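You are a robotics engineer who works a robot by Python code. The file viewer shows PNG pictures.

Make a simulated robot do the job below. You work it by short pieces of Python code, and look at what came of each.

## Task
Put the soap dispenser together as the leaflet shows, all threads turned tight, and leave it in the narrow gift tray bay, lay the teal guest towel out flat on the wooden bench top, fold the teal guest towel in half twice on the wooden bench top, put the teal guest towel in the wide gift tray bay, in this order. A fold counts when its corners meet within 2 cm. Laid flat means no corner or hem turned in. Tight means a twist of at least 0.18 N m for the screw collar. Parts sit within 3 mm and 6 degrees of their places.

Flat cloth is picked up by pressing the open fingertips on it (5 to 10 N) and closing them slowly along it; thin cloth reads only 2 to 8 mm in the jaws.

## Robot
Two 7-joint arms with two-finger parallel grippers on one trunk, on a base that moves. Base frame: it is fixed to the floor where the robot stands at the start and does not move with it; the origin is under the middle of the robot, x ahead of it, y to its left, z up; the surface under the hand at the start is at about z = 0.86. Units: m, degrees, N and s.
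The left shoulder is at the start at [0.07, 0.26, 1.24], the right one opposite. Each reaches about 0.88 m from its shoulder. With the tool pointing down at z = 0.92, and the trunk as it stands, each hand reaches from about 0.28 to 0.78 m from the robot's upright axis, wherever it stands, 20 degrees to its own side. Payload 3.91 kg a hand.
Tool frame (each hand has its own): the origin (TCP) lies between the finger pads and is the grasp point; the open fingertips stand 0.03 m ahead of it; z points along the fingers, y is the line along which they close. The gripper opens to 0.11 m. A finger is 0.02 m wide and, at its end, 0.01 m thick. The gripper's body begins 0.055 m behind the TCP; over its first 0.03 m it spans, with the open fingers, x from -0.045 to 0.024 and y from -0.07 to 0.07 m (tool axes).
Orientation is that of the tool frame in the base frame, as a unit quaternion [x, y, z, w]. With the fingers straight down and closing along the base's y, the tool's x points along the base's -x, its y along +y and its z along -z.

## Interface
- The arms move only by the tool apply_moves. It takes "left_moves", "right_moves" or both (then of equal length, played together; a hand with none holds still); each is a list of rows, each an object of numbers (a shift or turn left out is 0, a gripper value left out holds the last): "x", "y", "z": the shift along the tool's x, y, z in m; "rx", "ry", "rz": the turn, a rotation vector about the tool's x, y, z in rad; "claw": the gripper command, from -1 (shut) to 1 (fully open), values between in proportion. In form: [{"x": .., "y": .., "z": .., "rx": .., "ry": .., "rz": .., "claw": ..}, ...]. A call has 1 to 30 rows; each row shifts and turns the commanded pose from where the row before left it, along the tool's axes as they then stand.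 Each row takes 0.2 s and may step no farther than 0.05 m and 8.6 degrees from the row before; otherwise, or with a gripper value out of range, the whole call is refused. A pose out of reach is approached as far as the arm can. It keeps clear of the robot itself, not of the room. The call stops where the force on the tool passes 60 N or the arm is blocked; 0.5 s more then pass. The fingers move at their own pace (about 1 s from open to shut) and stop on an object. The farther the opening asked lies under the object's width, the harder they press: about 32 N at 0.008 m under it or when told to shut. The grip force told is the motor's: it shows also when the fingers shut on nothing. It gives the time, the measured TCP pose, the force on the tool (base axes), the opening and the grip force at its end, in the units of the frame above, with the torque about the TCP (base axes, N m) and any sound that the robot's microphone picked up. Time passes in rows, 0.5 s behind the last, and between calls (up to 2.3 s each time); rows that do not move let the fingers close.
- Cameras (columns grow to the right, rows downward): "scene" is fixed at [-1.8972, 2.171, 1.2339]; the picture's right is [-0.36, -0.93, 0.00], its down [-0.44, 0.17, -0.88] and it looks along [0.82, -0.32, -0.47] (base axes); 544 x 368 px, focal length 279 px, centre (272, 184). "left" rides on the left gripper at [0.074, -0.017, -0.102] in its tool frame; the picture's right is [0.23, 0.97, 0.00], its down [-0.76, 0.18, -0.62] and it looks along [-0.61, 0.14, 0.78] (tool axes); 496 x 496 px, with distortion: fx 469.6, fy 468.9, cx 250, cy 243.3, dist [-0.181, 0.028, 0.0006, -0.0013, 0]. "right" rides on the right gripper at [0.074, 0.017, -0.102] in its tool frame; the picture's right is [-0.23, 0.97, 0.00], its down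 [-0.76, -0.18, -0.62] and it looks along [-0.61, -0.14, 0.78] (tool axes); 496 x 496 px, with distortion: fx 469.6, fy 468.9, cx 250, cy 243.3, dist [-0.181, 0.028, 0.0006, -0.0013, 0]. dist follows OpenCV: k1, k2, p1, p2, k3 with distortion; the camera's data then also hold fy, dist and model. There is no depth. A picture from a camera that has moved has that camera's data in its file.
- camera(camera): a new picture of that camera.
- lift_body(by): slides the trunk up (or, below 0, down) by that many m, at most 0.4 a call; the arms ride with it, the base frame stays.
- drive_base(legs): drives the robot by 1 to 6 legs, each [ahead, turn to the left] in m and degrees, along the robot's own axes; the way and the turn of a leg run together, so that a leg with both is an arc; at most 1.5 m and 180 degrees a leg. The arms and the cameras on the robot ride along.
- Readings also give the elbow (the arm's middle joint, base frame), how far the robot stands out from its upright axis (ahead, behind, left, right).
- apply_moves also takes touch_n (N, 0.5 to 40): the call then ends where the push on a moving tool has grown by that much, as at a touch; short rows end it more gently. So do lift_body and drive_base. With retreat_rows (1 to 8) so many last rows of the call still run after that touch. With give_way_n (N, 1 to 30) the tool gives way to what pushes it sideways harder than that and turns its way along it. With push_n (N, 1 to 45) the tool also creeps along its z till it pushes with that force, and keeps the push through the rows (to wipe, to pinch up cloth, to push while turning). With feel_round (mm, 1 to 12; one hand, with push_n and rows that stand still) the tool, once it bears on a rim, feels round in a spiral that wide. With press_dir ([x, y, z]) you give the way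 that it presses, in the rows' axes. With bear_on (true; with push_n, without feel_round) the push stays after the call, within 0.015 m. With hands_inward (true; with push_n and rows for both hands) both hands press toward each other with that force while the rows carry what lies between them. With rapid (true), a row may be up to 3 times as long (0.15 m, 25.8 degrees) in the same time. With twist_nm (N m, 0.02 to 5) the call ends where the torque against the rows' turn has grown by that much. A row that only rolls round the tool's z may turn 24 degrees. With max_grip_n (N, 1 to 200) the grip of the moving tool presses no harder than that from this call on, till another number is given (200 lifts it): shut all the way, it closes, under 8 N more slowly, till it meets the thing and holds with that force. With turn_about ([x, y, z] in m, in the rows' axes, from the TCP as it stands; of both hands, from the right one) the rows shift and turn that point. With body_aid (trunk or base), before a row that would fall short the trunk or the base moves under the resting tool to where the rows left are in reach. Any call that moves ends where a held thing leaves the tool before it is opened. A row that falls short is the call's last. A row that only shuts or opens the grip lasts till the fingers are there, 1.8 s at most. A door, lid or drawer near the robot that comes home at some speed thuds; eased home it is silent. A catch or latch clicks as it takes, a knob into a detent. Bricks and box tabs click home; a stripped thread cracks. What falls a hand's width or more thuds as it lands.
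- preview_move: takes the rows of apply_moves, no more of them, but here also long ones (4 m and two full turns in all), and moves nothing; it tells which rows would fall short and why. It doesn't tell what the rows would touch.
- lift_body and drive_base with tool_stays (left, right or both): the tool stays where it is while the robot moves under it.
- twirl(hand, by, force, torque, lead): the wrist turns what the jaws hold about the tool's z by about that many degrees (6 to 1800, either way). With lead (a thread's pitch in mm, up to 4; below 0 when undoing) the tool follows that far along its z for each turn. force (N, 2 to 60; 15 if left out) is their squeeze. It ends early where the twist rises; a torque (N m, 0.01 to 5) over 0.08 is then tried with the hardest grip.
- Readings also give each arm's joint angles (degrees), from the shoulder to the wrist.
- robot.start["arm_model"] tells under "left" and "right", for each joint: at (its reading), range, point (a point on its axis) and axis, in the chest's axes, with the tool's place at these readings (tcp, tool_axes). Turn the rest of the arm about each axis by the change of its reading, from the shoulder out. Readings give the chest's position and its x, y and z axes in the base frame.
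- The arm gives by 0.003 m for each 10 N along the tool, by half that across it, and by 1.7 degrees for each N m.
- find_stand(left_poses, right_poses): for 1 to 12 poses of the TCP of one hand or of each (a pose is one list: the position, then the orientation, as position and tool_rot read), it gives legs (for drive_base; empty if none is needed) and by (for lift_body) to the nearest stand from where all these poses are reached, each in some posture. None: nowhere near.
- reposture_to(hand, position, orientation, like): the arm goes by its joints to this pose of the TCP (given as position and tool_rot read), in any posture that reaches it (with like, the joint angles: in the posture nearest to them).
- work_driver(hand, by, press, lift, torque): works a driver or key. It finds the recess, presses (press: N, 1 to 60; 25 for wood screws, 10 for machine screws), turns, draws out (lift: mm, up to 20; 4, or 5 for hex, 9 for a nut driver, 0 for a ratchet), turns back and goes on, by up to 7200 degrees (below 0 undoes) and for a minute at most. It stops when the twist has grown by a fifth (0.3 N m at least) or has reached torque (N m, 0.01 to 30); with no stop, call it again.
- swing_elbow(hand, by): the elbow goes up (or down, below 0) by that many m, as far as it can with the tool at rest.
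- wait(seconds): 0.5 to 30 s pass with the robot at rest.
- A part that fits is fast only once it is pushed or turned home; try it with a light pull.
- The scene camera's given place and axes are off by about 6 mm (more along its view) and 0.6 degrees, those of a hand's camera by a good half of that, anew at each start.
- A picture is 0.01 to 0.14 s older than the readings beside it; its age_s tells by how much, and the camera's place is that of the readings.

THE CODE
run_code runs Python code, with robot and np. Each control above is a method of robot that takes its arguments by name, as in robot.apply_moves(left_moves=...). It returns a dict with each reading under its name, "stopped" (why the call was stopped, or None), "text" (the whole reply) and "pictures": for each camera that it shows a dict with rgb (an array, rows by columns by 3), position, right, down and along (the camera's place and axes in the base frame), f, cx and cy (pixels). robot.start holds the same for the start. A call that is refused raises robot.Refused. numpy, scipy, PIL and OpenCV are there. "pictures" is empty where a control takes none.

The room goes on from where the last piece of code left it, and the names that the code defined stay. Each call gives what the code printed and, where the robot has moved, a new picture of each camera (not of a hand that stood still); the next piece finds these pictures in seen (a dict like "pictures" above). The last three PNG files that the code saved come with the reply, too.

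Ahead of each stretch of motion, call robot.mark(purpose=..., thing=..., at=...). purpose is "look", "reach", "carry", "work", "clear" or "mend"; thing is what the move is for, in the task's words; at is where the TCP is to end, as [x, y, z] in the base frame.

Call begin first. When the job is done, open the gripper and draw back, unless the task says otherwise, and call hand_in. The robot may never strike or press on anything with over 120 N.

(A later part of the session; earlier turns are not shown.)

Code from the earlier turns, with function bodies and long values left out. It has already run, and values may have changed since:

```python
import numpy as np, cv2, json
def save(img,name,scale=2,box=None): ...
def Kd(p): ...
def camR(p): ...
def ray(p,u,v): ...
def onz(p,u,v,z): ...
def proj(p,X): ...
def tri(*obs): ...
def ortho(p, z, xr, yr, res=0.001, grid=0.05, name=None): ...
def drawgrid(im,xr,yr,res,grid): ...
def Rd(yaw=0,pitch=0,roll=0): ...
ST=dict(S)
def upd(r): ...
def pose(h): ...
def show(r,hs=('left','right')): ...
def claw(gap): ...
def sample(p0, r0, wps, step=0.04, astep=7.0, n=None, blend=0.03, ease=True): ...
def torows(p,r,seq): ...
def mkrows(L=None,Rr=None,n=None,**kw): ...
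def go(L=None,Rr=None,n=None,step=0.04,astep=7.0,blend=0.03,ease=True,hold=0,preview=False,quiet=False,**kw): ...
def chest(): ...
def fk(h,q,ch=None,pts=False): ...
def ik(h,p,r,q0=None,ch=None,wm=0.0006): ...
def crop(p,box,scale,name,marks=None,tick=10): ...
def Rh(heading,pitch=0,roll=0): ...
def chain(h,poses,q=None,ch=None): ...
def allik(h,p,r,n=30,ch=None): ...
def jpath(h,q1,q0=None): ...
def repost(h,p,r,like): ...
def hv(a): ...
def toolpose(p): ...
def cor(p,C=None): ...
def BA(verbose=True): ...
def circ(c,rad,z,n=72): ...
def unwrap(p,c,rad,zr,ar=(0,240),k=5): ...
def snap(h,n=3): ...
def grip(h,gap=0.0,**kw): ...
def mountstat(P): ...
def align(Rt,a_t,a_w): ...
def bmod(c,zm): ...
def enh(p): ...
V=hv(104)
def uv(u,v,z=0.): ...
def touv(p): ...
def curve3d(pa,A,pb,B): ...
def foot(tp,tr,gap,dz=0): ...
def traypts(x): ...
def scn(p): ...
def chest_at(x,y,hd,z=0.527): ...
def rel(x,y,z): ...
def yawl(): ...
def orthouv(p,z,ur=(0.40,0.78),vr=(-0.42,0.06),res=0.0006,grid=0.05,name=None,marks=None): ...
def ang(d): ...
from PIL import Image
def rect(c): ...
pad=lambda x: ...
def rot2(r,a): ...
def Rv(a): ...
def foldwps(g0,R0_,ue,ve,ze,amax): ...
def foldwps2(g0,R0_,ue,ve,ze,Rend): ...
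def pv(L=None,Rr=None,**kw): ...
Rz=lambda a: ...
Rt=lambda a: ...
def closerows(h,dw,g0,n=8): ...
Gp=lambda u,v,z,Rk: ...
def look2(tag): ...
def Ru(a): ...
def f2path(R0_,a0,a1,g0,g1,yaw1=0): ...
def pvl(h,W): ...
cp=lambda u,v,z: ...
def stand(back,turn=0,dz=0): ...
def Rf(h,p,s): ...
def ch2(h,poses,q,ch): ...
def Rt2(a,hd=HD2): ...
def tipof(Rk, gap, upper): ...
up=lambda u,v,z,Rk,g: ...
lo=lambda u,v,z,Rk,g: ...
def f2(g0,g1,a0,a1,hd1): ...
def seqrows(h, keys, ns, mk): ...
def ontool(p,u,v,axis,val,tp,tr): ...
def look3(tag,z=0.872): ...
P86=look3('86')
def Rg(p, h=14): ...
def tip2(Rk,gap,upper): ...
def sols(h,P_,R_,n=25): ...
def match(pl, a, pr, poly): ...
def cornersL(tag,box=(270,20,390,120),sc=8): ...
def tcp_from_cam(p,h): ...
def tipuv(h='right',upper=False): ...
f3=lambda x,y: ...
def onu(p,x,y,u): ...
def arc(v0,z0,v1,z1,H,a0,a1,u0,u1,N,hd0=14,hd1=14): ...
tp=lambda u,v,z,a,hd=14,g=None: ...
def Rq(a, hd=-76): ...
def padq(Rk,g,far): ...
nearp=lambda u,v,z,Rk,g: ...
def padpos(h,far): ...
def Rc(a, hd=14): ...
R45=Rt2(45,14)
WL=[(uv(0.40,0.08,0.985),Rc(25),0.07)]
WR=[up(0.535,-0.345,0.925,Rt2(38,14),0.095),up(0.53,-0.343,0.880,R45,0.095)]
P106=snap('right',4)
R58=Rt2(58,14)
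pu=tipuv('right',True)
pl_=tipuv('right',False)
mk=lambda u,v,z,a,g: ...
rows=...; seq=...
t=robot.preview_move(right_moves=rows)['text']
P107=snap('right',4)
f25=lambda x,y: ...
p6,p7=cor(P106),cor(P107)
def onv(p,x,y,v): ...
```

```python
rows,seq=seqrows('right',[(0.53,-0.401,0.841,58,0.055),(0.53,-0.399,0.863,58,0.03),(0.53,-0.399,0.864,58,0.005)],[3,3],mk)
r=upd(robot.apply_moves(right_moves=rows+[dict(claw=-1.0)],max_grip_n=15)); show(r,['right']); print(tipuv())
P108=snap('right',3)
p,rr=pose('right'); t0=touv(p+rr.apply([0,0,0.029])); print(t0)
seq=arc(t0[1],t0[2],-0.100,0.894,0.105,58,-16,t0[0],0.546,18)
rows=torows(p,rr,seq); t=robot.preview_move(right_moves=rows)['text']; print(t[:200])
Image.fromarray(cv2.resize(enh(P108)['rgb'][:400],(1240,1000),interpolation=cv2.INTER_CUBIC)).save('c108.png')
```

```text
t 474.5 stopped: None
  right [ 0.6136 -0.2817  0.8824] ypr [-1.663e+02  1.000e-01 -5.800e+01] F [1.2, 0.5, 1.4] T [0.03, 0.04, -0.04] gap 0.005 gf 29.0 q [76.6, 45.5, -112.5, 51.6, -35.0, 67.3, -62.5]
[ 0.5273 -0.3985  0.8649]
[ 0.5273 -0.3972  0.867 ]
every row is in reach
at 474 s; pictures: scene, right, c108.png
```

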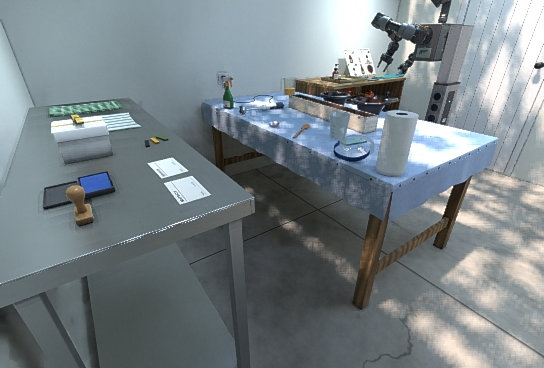

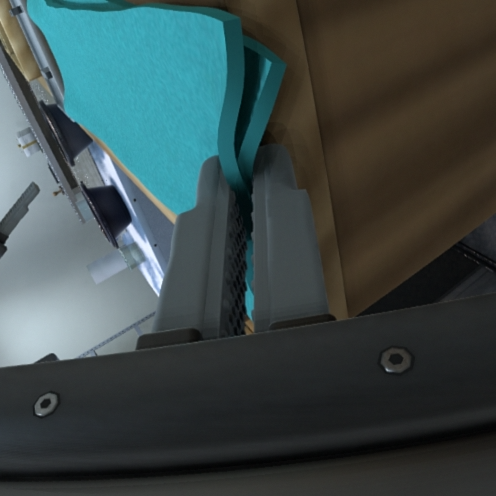

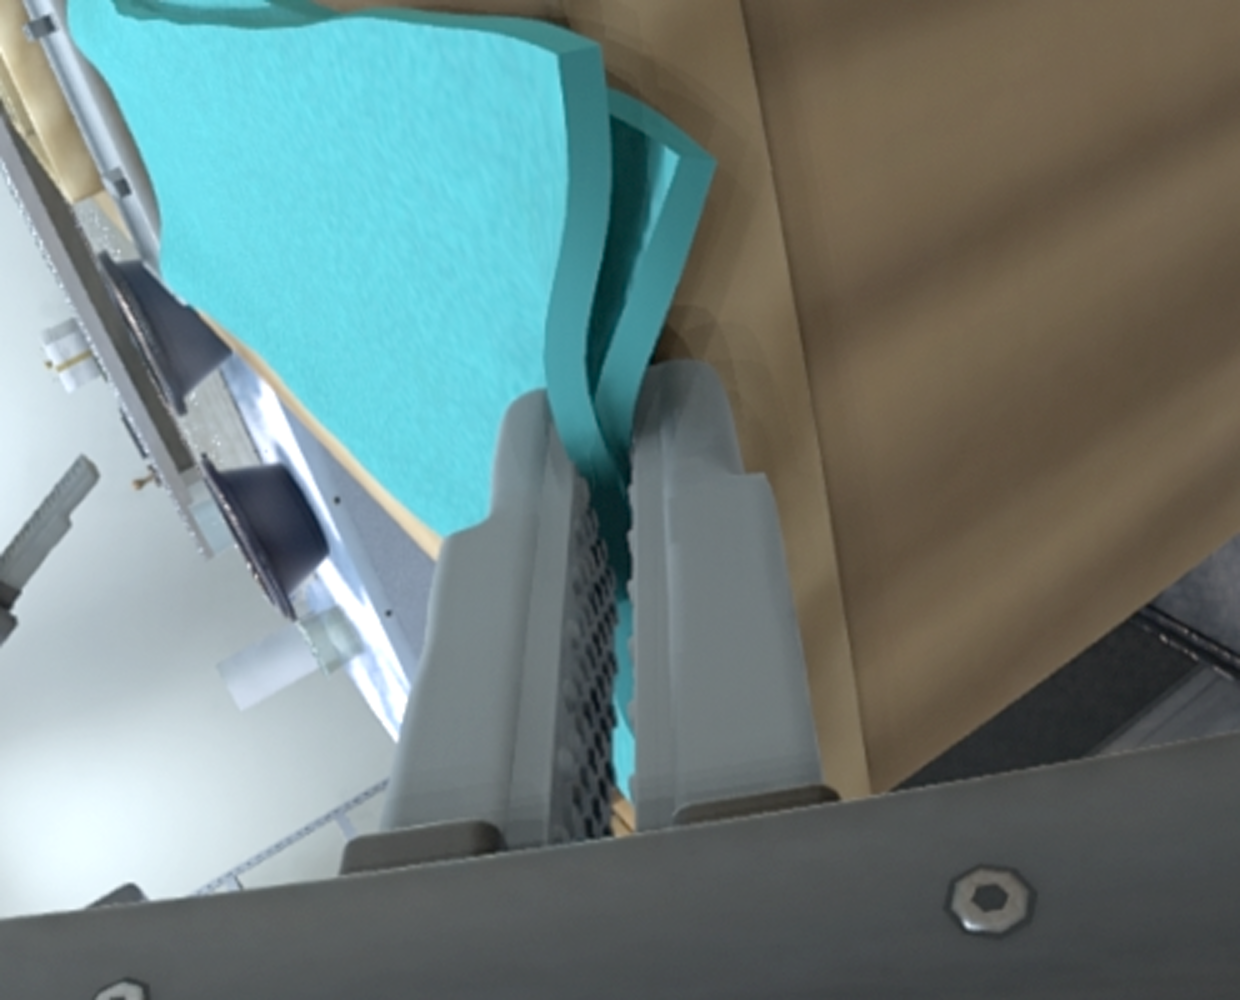

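```python
robot.mark(purpose='work',thing='teal guest towel',at=list(map(float,seq[-1][0])))
r=upd(robot.apply_moves(right_moves=rows[:16])); show(r,['right'])
p,rr=pose('right'); print(touv(p+rr.apply([0,0,0.029])))
P109=snap('right',4)
a=orthouv(cor(P109),0.867,ur=(0.46,0.64),vr=(-0.18,0.0),res=0.000225,grid=0.02)
Image.fromarray(np.hstack([a[:800],cv2.resize(P109['rgb'][:400],(992,800),interpolation=cv2.INTER_CUBIC)])).save('o109.png')
```

```text
t 478.3 stopped: None
  right [0.5562 0.0335 0.9517] ypr [-166.    -0.3    9.2] F [0.6, 0.2, 0.8] T [0.08, 0.04, 0.04] gap 0.0057 gf 17.5 q [99.0, -8.9, -121.2, 60.1, -74.5, 19.9, -22.6]
[ 0.5479 -0.1067  0.9231]
at 479 s; pictures: scene, right, o109.png
```

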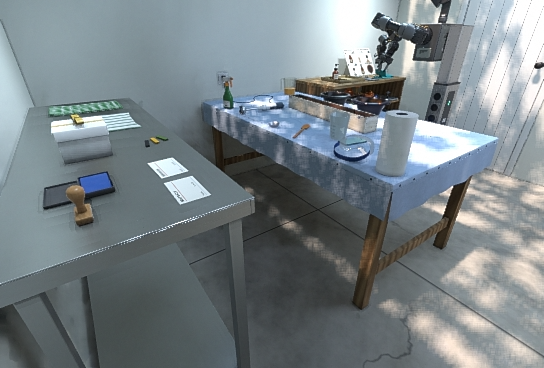

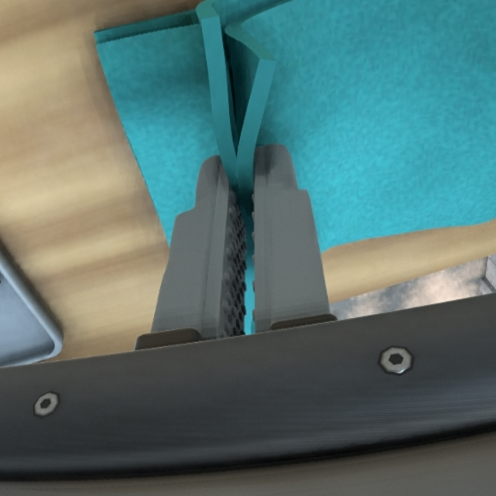

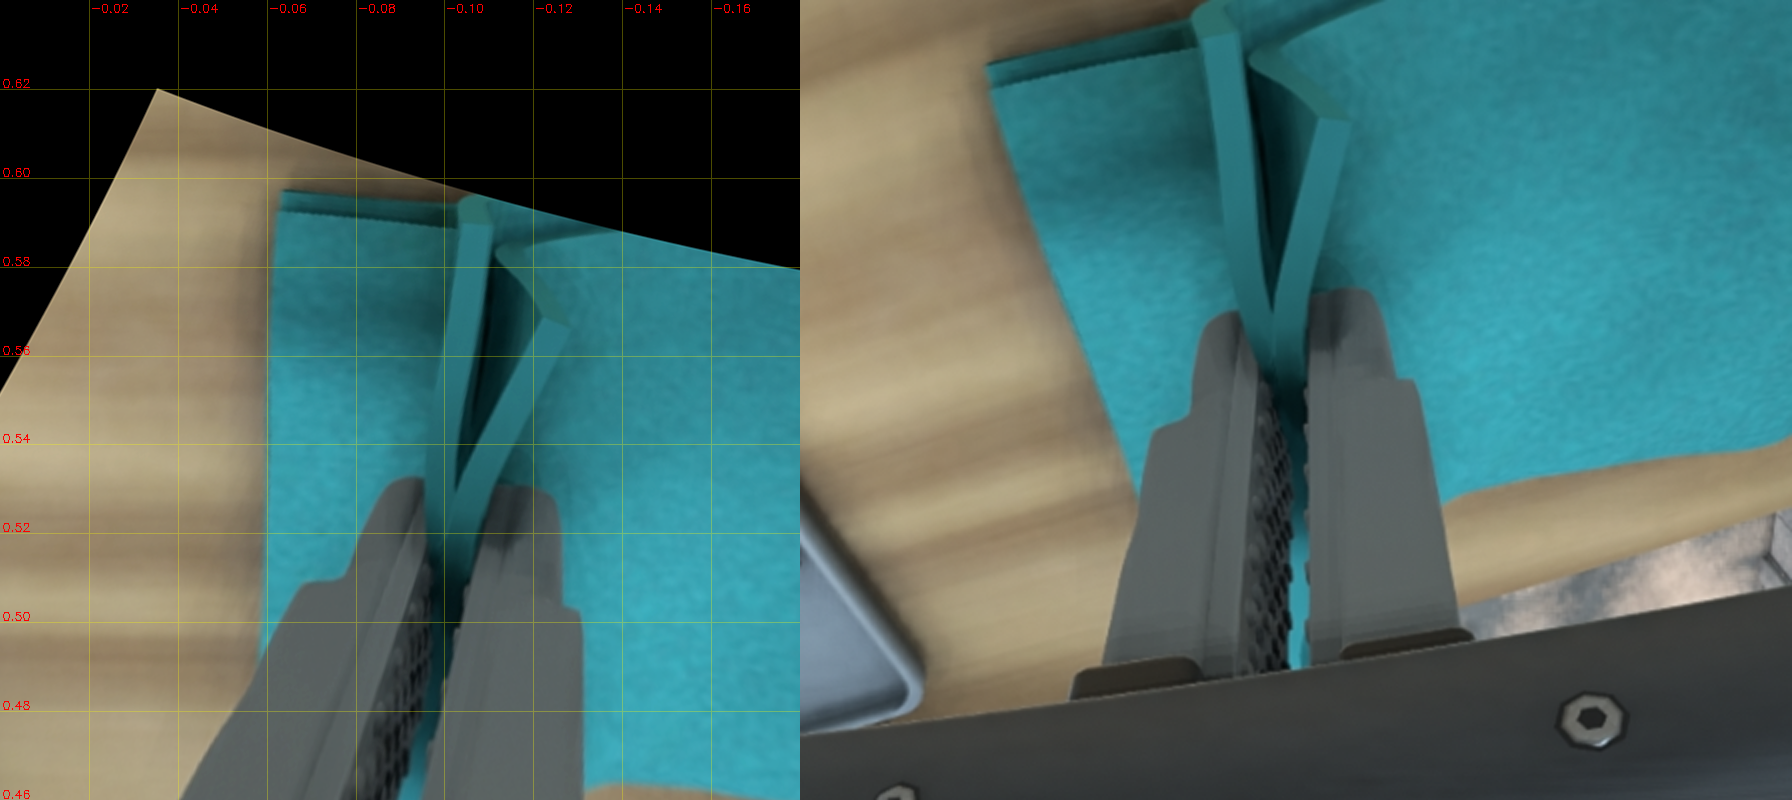

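```python
W=[tp(0.544,-0.103,0.895,-14,12)]
t=pv(None,W,step=0.012); print(t[:80])
if 'every row' in t: r=go(None,W,step=0.012)
p,rr=pose('right'); print(touv(p+rr.apply([0,0,0.029])))
P110=snap('right',4)
print(touv(cor(P110)['position']))
Image.fromarray(np.hstack([cv2.resize(enh(q)['rgb'][:400],(992,800),interpolation=cv2.INTER_CUBIC) for q in (P110,P86['right'])])).save('c110.png')
```

```text
every row is in reach
t 480.6 stopped: None
  right [0.5514 0.0388 0.9238] ypr [-1.681e+02 -1.000e-01  1.440e+01] F [-0.2, 0.4, 0.1] T [0.08, 0.01, 0.01] gap 0.0057 gf 16.9 q [95.4, -14.8, -126.0, 52.5, -76.7, 21.0, -22.7]
[ 0.5442 -0.103   0.8957]
[ 0.6183 -0.0897  1.0254]
at 481 s; pictures: scene, right, c110.png
```

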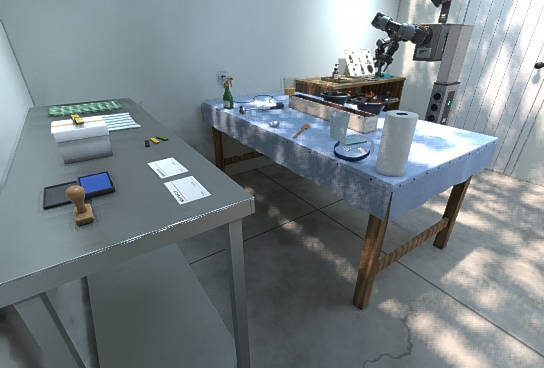

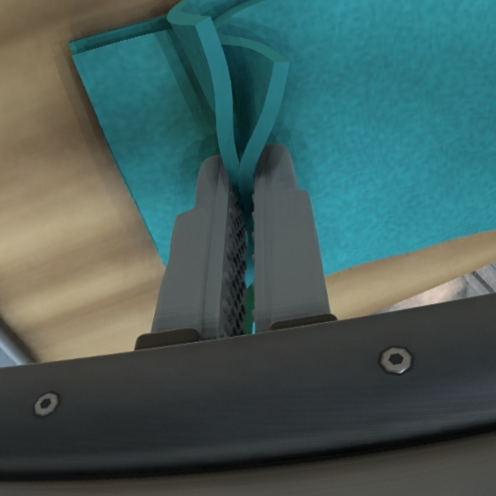

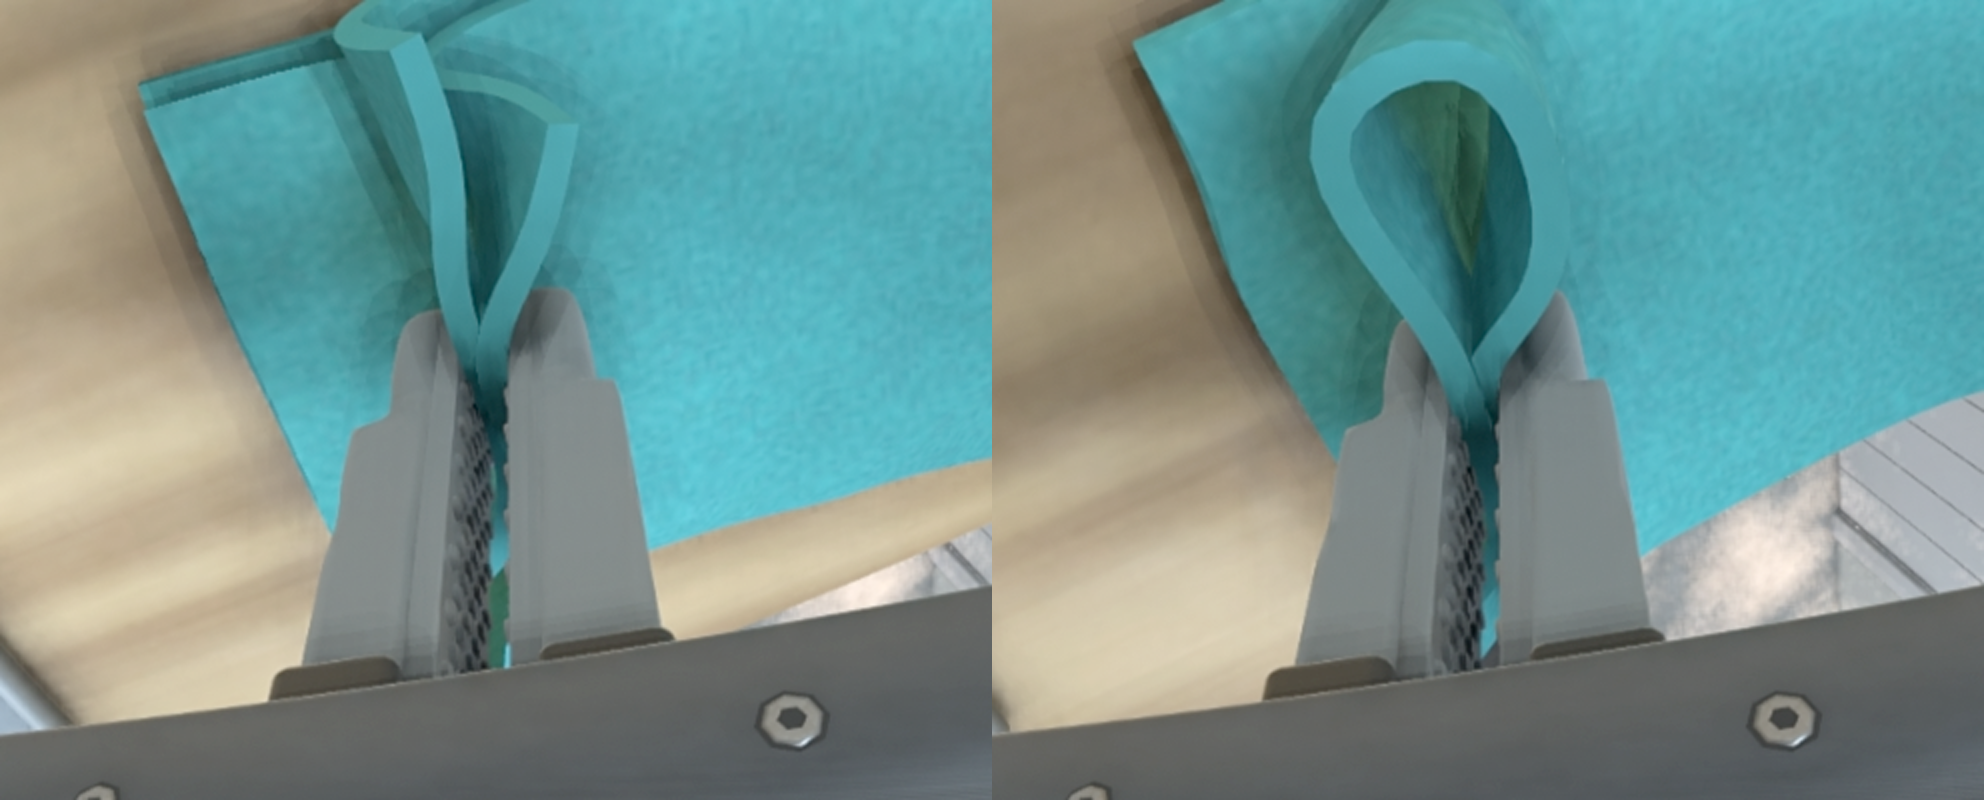

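```python
p=cor(P110)
crop(enh(P110),(140,0,320,130),8,'c110b.png')
for nm,px in [('Acorner',(203,20)),('Abend',(169,16)),('Dcorner',(281,62)),('Dbend',(222,41)),('shadow',(166,32)),('shadow2',(205,135))]:
    print(nm,[touv(onz(p,*px,z)) for z in (0.87,0.88,0.90,0.917)])
```

```text
Acorner [array([ 0.5891, -0.1059,  0.87  ]), array([ 0.5909, -0.1048,  0.88  ]), array([ 0.5947, -0.1027,  0.9   ]), array([ 0.5979, -0.101 ,  0.917 ])]
Abend [array([ 0.5937, -0.0961,  0.87  ]), array([ 0.5953, -0.0957,  0.88  ]), array([ 0.5985, -0.0949,  0.9   ]), array([ 0.6012, -0.0942,  0.917 ])]
Dcorner [array([ 0.5675, -0.127 ,  0.87  ]), array([ 0.5707, -0.1246,  0.88  ]), array([ 0.5773, -0.1198,  0.9   ]), array([ 0.5828, -0.1157,  0.917 ])]
Dbend [array([ 0.5807, -0.1097,  0.87  ]), array([ 0.5831, -0.1084,  0.88  ]), array([ 0.588 , -0.1058,  0.9   ]), array([ 0.5921, -0.1036,  0.917 ])]
shadow [array([ 0.5894, -0.0936,  0.87  ]), array([ 0.5912, -0.0933,  0.88  ]), array([ 0.595 , -0.0928,  0.9   ]), array([ 0.5981, -0.0924,  0.917 ])]
shadow2 [array([ 0.5515, -0.0942,  0.87  ]), array([ 0.5558, -0.0939,  0.88  ]), array([ 0.5644, -0.0933,  0.9   ]), array([ 0.5717, -0.0928,  0.917 ])]
at 481 s; pictures: c110b.png
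```

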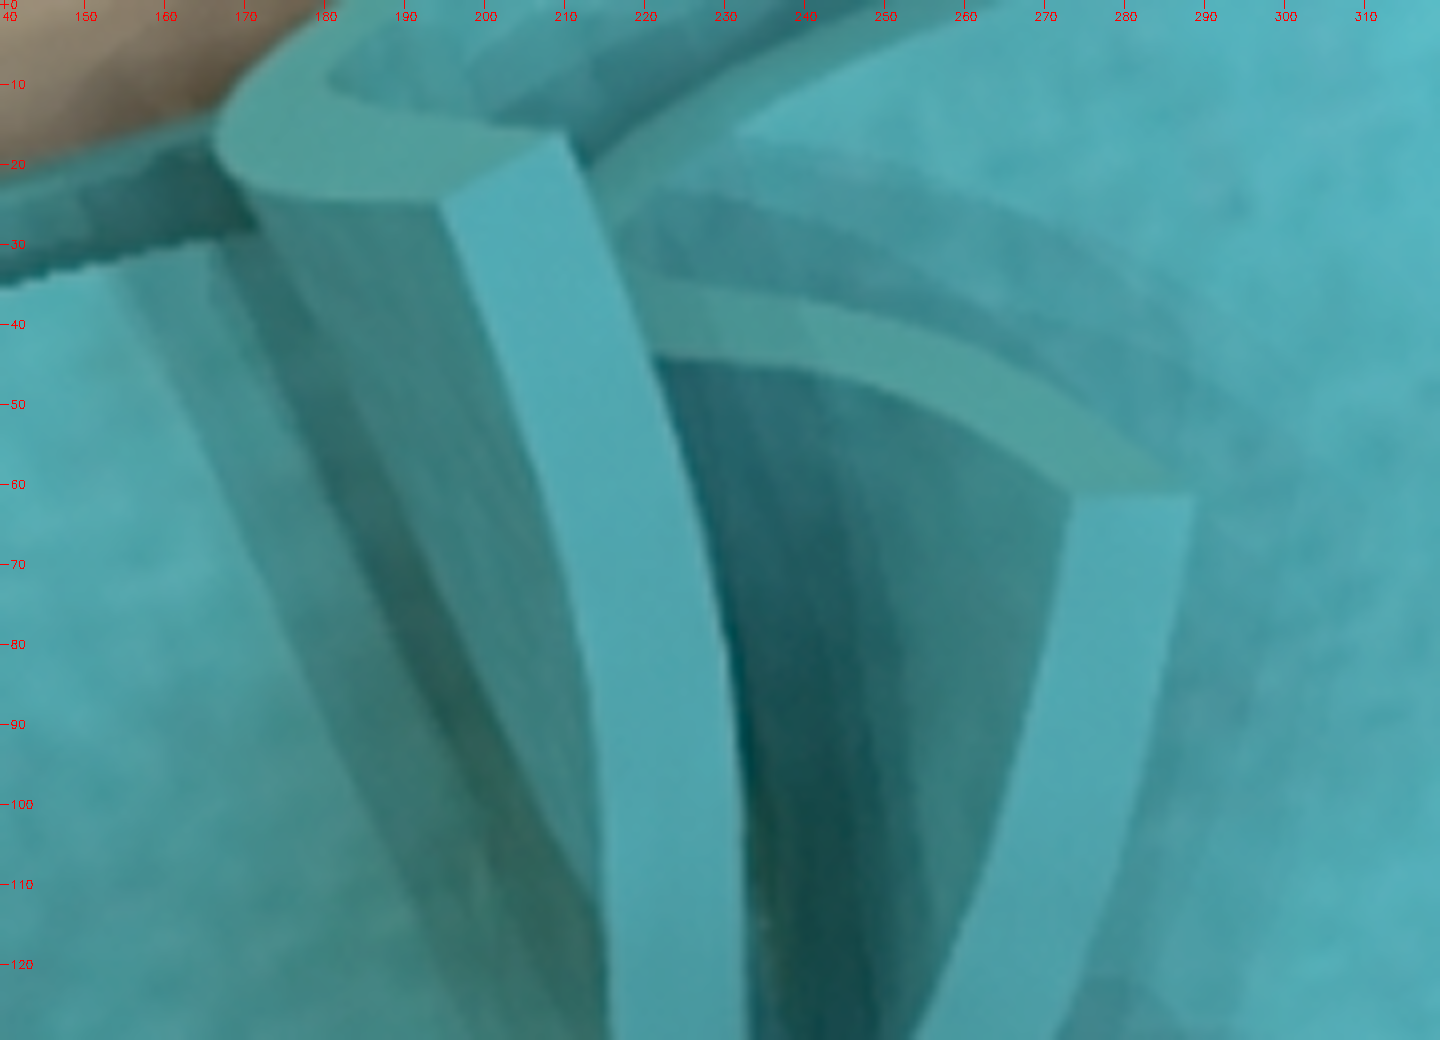

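```python
mk=lambda u,v,z,a,hd,g: tp(u,v,z,a,hd,g)
rows,seq=seqrows('right',[(0.544,-0.103,0.896,-14,12,0.006),(0.544,-0.085,0.906,-4,13,0.07),(0.546,-0.085,0.927,0,14,0.08),(0.575,-0.115,0.950,4,14,0.08)],[4,2,3],mk)
t=robot.preview_move(right_moves=rows)['text']; print(t[:100])
if 'every row' in t:
    robot.mark(purpose='clear',thing='teal guest towel',at=list(map(float,seq[-1][0])))
    r=upd(robot.apply_moves(right_moves=rows)); show(r,['right'])
P111=snap('right',5)
a=orthouv(cor(P111),0.872,ur=(0.44,0.64),vr=(-0.26,-0.02),res=0.00025,grid=0.02)
Image.fromarray(np.hstack([a[:800],cv2.resize(P111['rgb'][:400],(992,800),interpolation=cv2.INTER_CUBIC)])).save('o111.png')
```

```text
every row is in reach
t 482.8 stopped: None
  right [0.5864 0.026  0.9756] ypr [-165.6    0.4   -4. ] F [0.1, 0.0, 0.2] T [0.03, 0.01, -0.02] gap 0.0795 gf 0.0 q [99.8, 1.2, -115.5, 62.0, -68.3, 22.6, -28.1]
at 483 s; pictures: scene, right, o111.png
```

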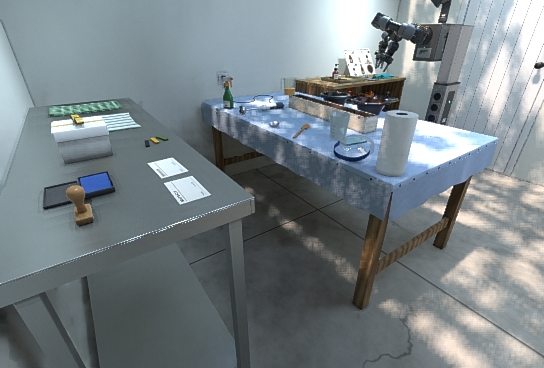

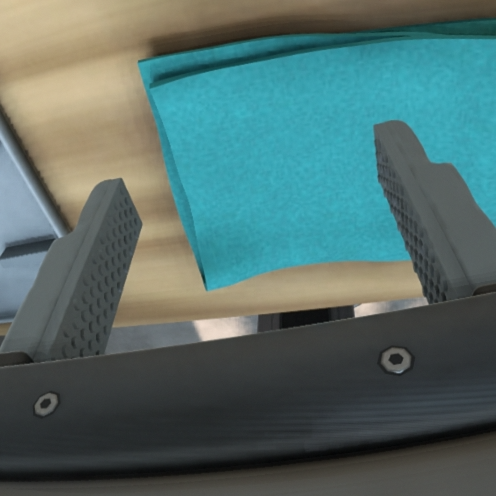

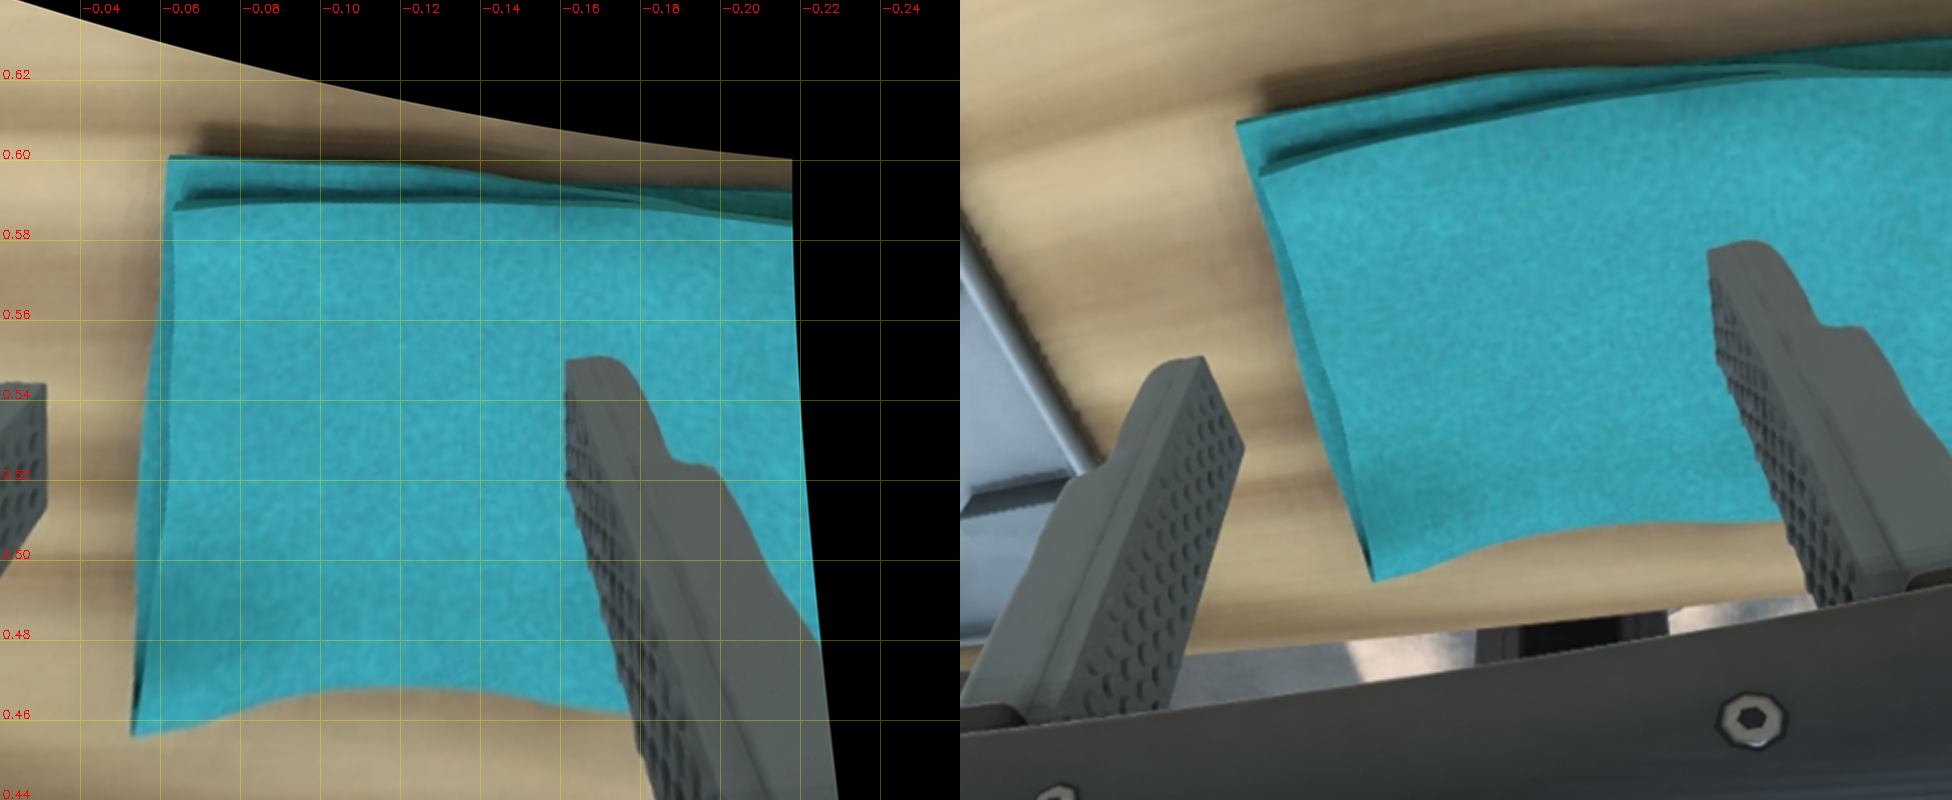

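```python
r=upd(robot.wait(seconds=2.0))
P112=snap('right',5); p=cor(P112)
crop(enh(P112),(120,40,220,120),10,'c112.png')
print('A',touv(onz(p,138.5,62,0.874)),'D',touv(onz(p,150,87,0.880)))
print('crease end',touv(onz(p,207,290,0.898)))
```

```text
A [ 0.6007 -0.0632  0.874 ] D [ 0.5902 -0.0666  0.88  ]
crease end [ 0.4815 -0.0645  0.898 ]
at 485 s; pictures: scene, c112.png
```

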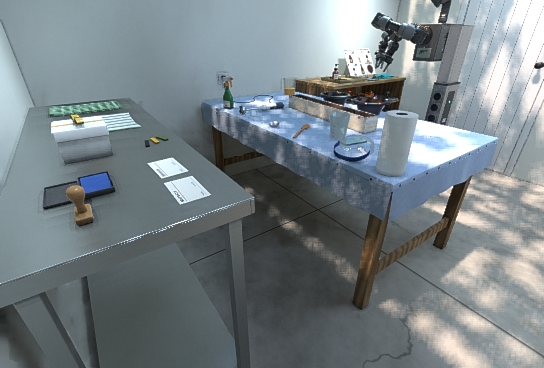

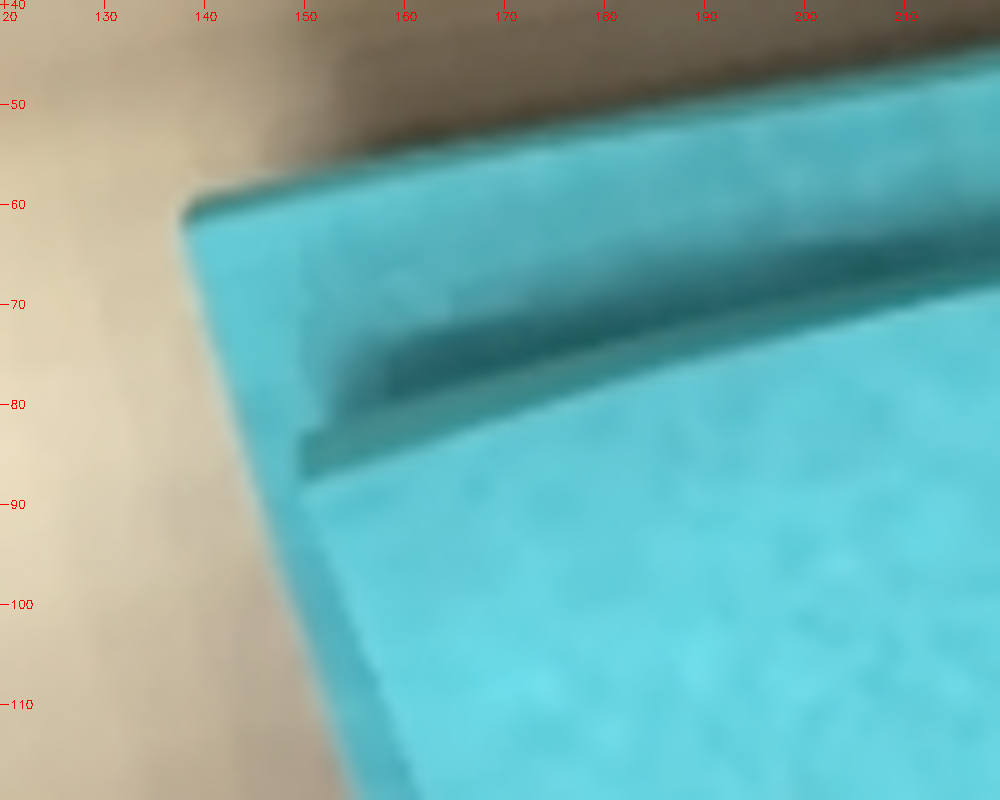

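```python
R1=Rh(-31,0)
W=[(uv(0.547,-0.138,0.940),R1,0.06),(uv(0.545,-0.140,0.918),R1,0.06)]
t=pv(None,W); print(t[:80])
def twistseq(p0,du,dv,h0,dh,N):
    w=np.ones(N); w[0]=.55; w[-1]=.45; S=np.cumsum(w)/w.sum(); a=touv(p0)
    return [(uv(a[0]+du*s**1.4,a[1]+dv*s,a[2]),Rh(h0+dh*s,0),None) for s in S]
sq=twistseq(uv(0.545,-0.14,0.906),-0.084,0.063,-31,92,14)
print(pvl('right',[W[0],W[1]]+sq)[:200])
for a in (30,35,40): print(a,ik('left',*nearp(0.408,-0.075,0.84,Rc(a),0.06)[:2],ST['left_joint angles']),ik('left',*nearp(0.408,-0.075,0.872,Rc(a),0.014)[:2],ST['left_joint angles']))
```

```text
every row is in reach
every row is in reach
30 (array([  93.,  -15., -122.,  102.,  -72.,  -30.,  -59.]), 0.0, 0.0) (array([  98.,  -17., -123.,  108.,  -72.,  -28.,  -52.]), 0.0, 0.0)
35 (array([  93.,  -18., -125.,  104.,  -75.,  -34.,  -52.]), 0.0, 0.0) (array([  98.,  -21., -125.,  109.,  -76.,  -31.,  -45.]), 0.0, 0.0)
40 (array([  93.,  -22., -128.,  105.,  -78.,  -38.,  -44.]), 0.0, 0.0) (array([  94.,  -23., -125.,  109.,  -84.,  -36.,  -38.]), 0.0002, 0.1)
at 485 s; pictures: scene
```

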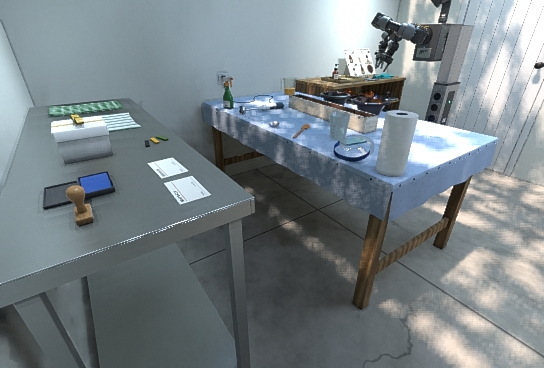

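```python
robot.mark(purpose='reach',thing='teal guest towel',at=list(map(float,uv(0.545,-0.14,0.906))))
r=go(None,W,step=0.025,blend=0.012)
r=go(None,[(uv(0.545,-0.140,0.900),R1)],n=5,ease=False,touch_n=2.2)
p0,r0=pose('right'); print(touv(p0))
if r['stopped'] and 0.902<p0[2]<0.912:
    sq=twistseq(uv(0.545,-0.14,p0[2]),-0.084,0.063,-31,92,14)
    robot.mark(purpose='work',thing='teal guest towel',at=list(map(float,sq[-1][0])))
    r=upd(robot.apply_moves(right_moves=torows(p0,r0,sq),push_n=3.5)); show(r,['right']); print(touv(pose('right')[0]))
P113={h:snap(h,3) for h in ('left','right')}
Image.fromarray(np.hstack([P113[h]['rgb'][:380] for h in ['left','right']])).resize((1984,760),Image.LANCZOS).save('p113.png')
```

```text
t 487.0 stopped: None
  right [ 0.5624 -0.005   0.9191] ypr [ 1.488e+02  1.000e-01 -1.000e-01] F [-0.1, 0.4, 0.5] T [0.04, -0.01, -0.02] gap 0.06 gf 0.1 q [93.1, 5.2, -111.9, 70.1, -70.4, 10.2, 20.4]
t 488.6 stopped: stopped in row 5 (right hand): the force on the tool changed by as much as was asked; the commanded pose now lies on the row's line, as far along as the tool got
  right [ 0.5628 -0.0035  0.9081] ypr [ 1.489e+02  1.000e-01 -2.000e-01] F [-0.6, -0.5, 2.4] T [0.02, -0.02, 0.01] gap 0.06 gf 0.2 q [91.9, 5.0, -112.3, 69.1, -69.6, 9.6, 19.8]
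[ 0.5452 -0.1395  0.9081]
t 491.7 stopped: None
  right [0.466  0.0363 0.9055] ypr [-1.189e+02  1.000e-01  2.000e-01] F [0.8, -1.0, 3.9] T [0.05, -0.03, -0.02] gap 0.06 gf 0.0 q [98.7, -1.3, -121.7, 89.2, -58.4, 9.1, -47.4]
[ 0.4609 -0.0775  0.9055]
at 492 s; pictures: scene, right, p113.png
```

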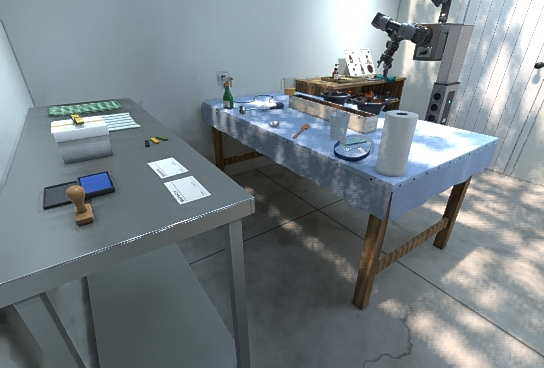

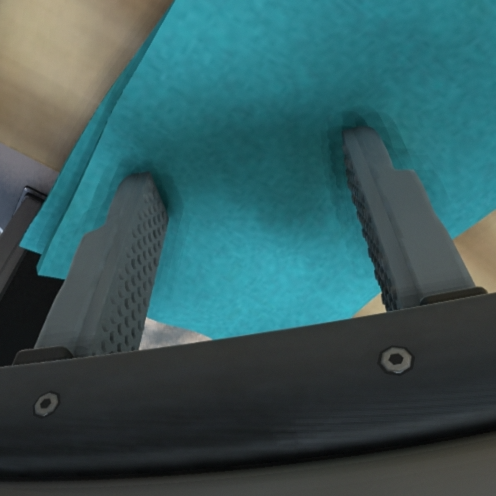

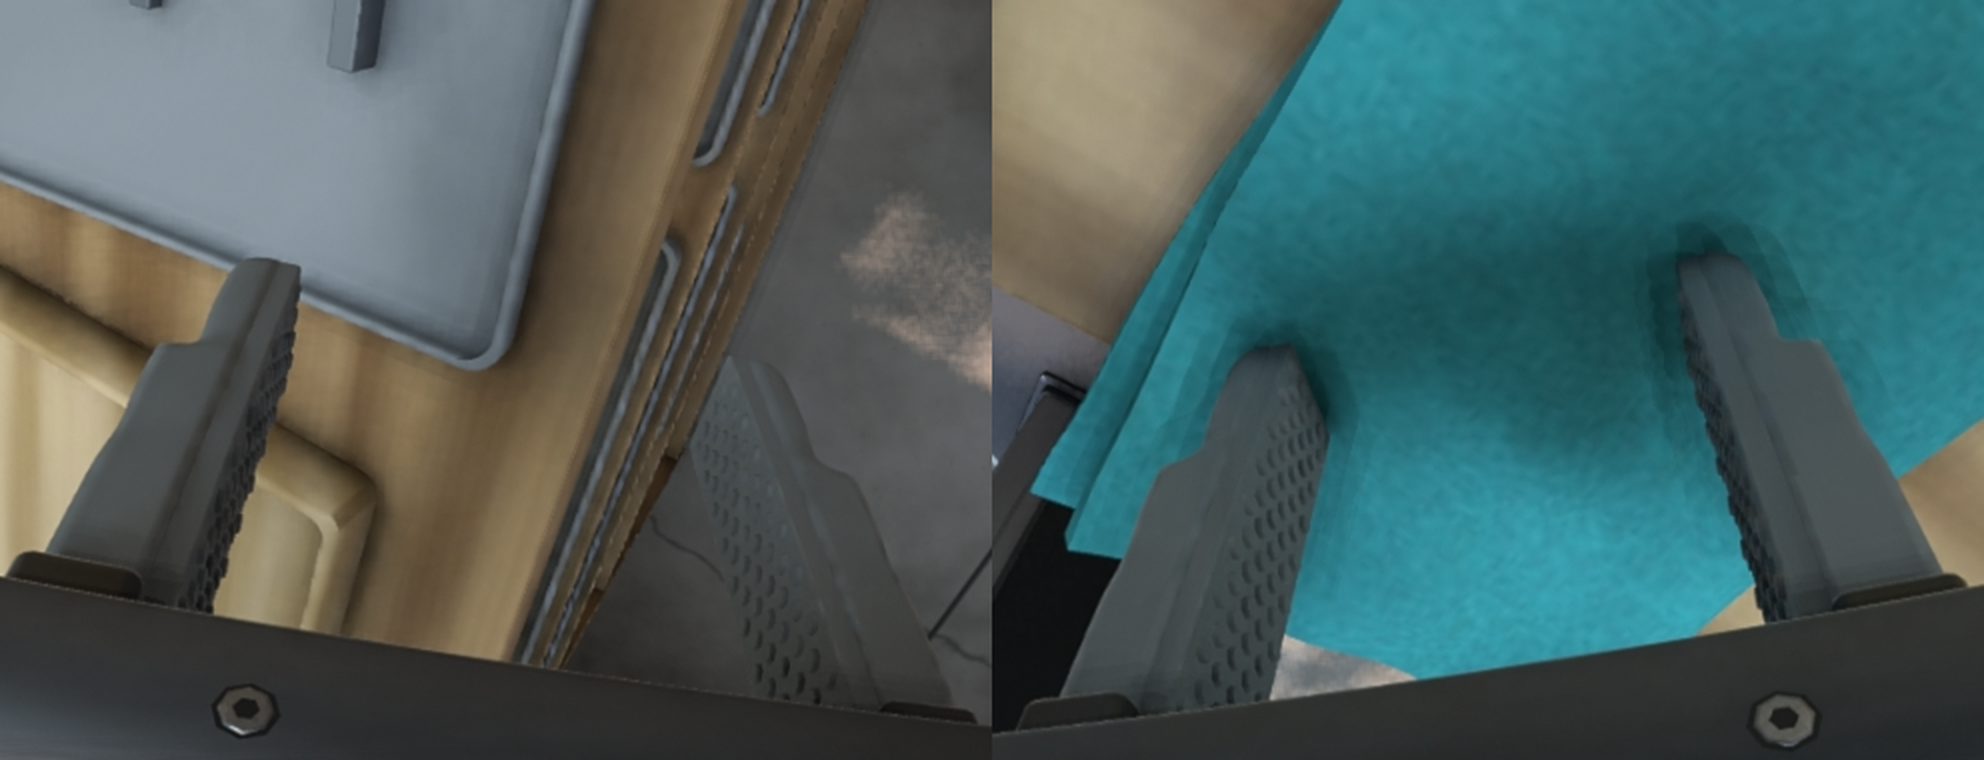

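```python
R40=Rc(40,12)
WR=[(uv(0.463,-0.082,0.945),Rh(60,0)),(uv(0.46,-0.33,1.0),Rh(45,0))]
WL=[(uv(0.385,0.04,0.975),Rc(28,13),0.11),nearp(0.352,-0.072,0.852,R40,0.11)]
A_=mkrows(None,WR,n=9,blend=0.02); B_=mkrows(WL,None,n=9,blend=0.04)
rl=[dict(x=0.0)]*3+B_['left_moves']; rr_=A_['right_moves']+[dict(x=0.0)]*3
print(max(np.linalg.norm([w.get(k,0) for k in 'xyz']) for w in rl+rr_))
t=robot.preview_move(left_moves=rl,right_moves=rr_)['text']; print(t[:300])
if 'every row' in t:
    robot.mark(purpose='reach',thing='teal guest towel',at=list(map(float,WL[-1][0])))
    r=upd(robot.apply_moves(left_moves=rl,right_moves=rr_)); show(r); print(padpos('left',False),padpos('left',True))
    P114=snap('left',5)
    Image.fromarray(cv2.resize(enh(P114)['rgb'][:400],(1488,1200),interpolation=cv2.INTER_CUBIC)).save('c114.png')
```

```text
0.03673132479803054
left hand would fall short: row 12 (row 12: joint 2, 5 at its end (1 is at the shoulder); short by 0.011 m and 1.0 degrees; another posture of the arm reaches the last pose; with body_aid the robot looks for a place from which the rows are in reach)
at 492 s; pictures: scene
```

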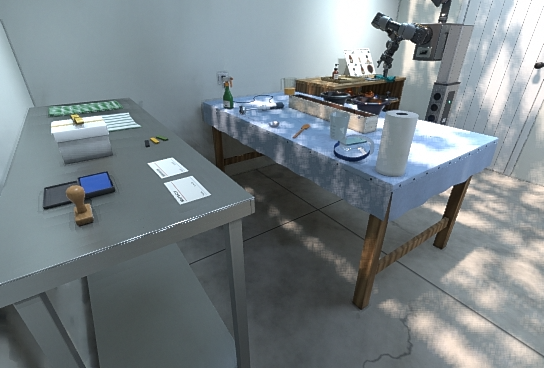

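```python
tpc=lambda u,v,z,a,hd,g=None:(uv(u,v,z)-Rc(a,hd).apply([0,0,0.029]),Rc(a,hd),g)
def plan(a,hd,v=-0.070,a2=None):
    a2=a2 or a; Rk=Rc(a,hd)
    return [(uv(0.385,0.04,0.975),Rc(28,hd),0.11),nearp(0.358,v,0.850,Rk,0.11),nearp(0.375,v,0.820,Rk,0.11),nearp(0.407,v,0.820,Rk,0.11),nearp(0.407,v,0.870,Rc(a2,hd),0.05),nearp(0.407,v,0.872,Rc(a2,hd),0.014),
            tpc(0.43,v,0.98,a2-10,hd),tpc(0.51,v,1.09,15,hd),tpc(0.68,0.315,1.09,15,9),tpc(0.66,0.315,1.0,a2-5,9),tpc(0.551,0.325,0.88,a2,9)]
for a,hd in [(40,8),(40,4),(40,0),(38,8),(38,4),(36,10),(36,6),(44,0),(44,-5)]:
    print(a,hd,pvl('left',plan(a,hd,a2=34))[:140])
```

```text
40 8 left hand would fall short: row 7, 8, 9, 10, 11 (row 7: the arm would meet the other arm; short by 0.051 m and 4.0 degrees; another posture 
40 4 left hand would fall short: row 7, 8, 9, 10, 11 (row 7: the arm would meet the other arm; short by 0.051 m and 4.0 degrees; another posture 
40 0 left hand would fall short: row 7, 8, 9, 10, 11 (row 7: the arm would meet the other arm; short by 0.051 m and 4.0 degrees; another posture 
38 8 left hand would fall short: row 7, 8, 9, 10, 11 (row 7: the arm would meet the other arm; short by 0.051 m and 4.0 degrees; another posture 
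38 4 left hand would fall short: row 7, 8, 9, 10, 11 (row 7: the arm would meet the other arm; short by 0.051 m and 4.0 degrees; another posture 
36 10 left hand would fall short: row 7, 8, 9, 10, 11 (row 7: the arm would meet the other arm; short by 0.053 m and 5.0 degrees; another posture 
36 6 left hand would fall short: row 7, 8, 9, 10, 11 (row 7: the arm would meet the other arm; short by 0.051 m and 4.0 degrees; another posture 
44 0 left hand would fall short: row 2, 7, 8, 9, 10, 11 (row 2: joint 2, 5 at its end (1 is at the shoulder); short by 0.005 m and 1.0 degrees; a
44 -5 left hand would fall short: row 7, 8, 9, 10, 11 (row 7: the arm would meet the other arm; short by 0.053 m and 5.0 degrees; another posture
at 492 s; pictures: scene
```

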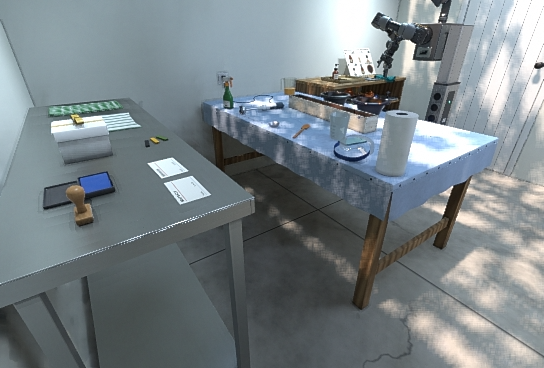

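```python
R40=Rc(40,8)
WL=[(uv(0.385,0.04,0.975),Rc(28,10),0.11),nearp(0.358,-0.070,0.850,R40,0.11)]
A_=mkrows(None,WR,n=9,blend=0.02); B_=mkrows(WL,None,n=9,blend=0.04)
rl=[dict(x=0.0)]*3+B_['left_moves']; rr_=A_['right_moves']+[dict(x=0.0)]*3
t=robot.preview_move(left_moves=rl,right_moves=rr_)['text']; print(t[:300])
if 'every row' in t:
    robot.mark(purpose='reach',thing='teal guest towel',at=list(map(float,WL[-1][0])))
    r=upd(robot.apply_moves(left_moves=rl,right_moves=rr_)); show(r); print(padpos('left',False),padpos('left',True))
    P114=snap('left',5)
    Image.fromarray(cv2.resize(enh(P114)['rgb'][:400],(1488,1200),interpolation=cv2.INTER_CUBIC)).save('c114.png')
```

```text
every row is in reach
t 494.7 stopped: None
  left [0.3877 0.0227 0.9086] ypr [ 98.    0.3 -40.1] F [-1.1, 0.7, -0.5] T [0.02, 0.02, 0.01] gap 0.1098 gf 0.1 q [97.3, -23.8, -126.4, 115.5, -82.3, -38.4, -38.1]
  right [ 0.5258 -0.2054  1.0011] ypr [-1.35e+02  1.00e-01 -1.00e-01] F [0.3, -0.2, 0.2] T [0.01, 0.03, 0.0] gap 0.06 gf 0.0 q [113.9, 34.3, -125.2, 108.2, -63.9, 12.2, -51.2]
[ 0.3585 -0.069   0.8511] [ 0.442  -0.0782  0.9218]
at 495 s; pictures: scene, right, left, c114.png
```

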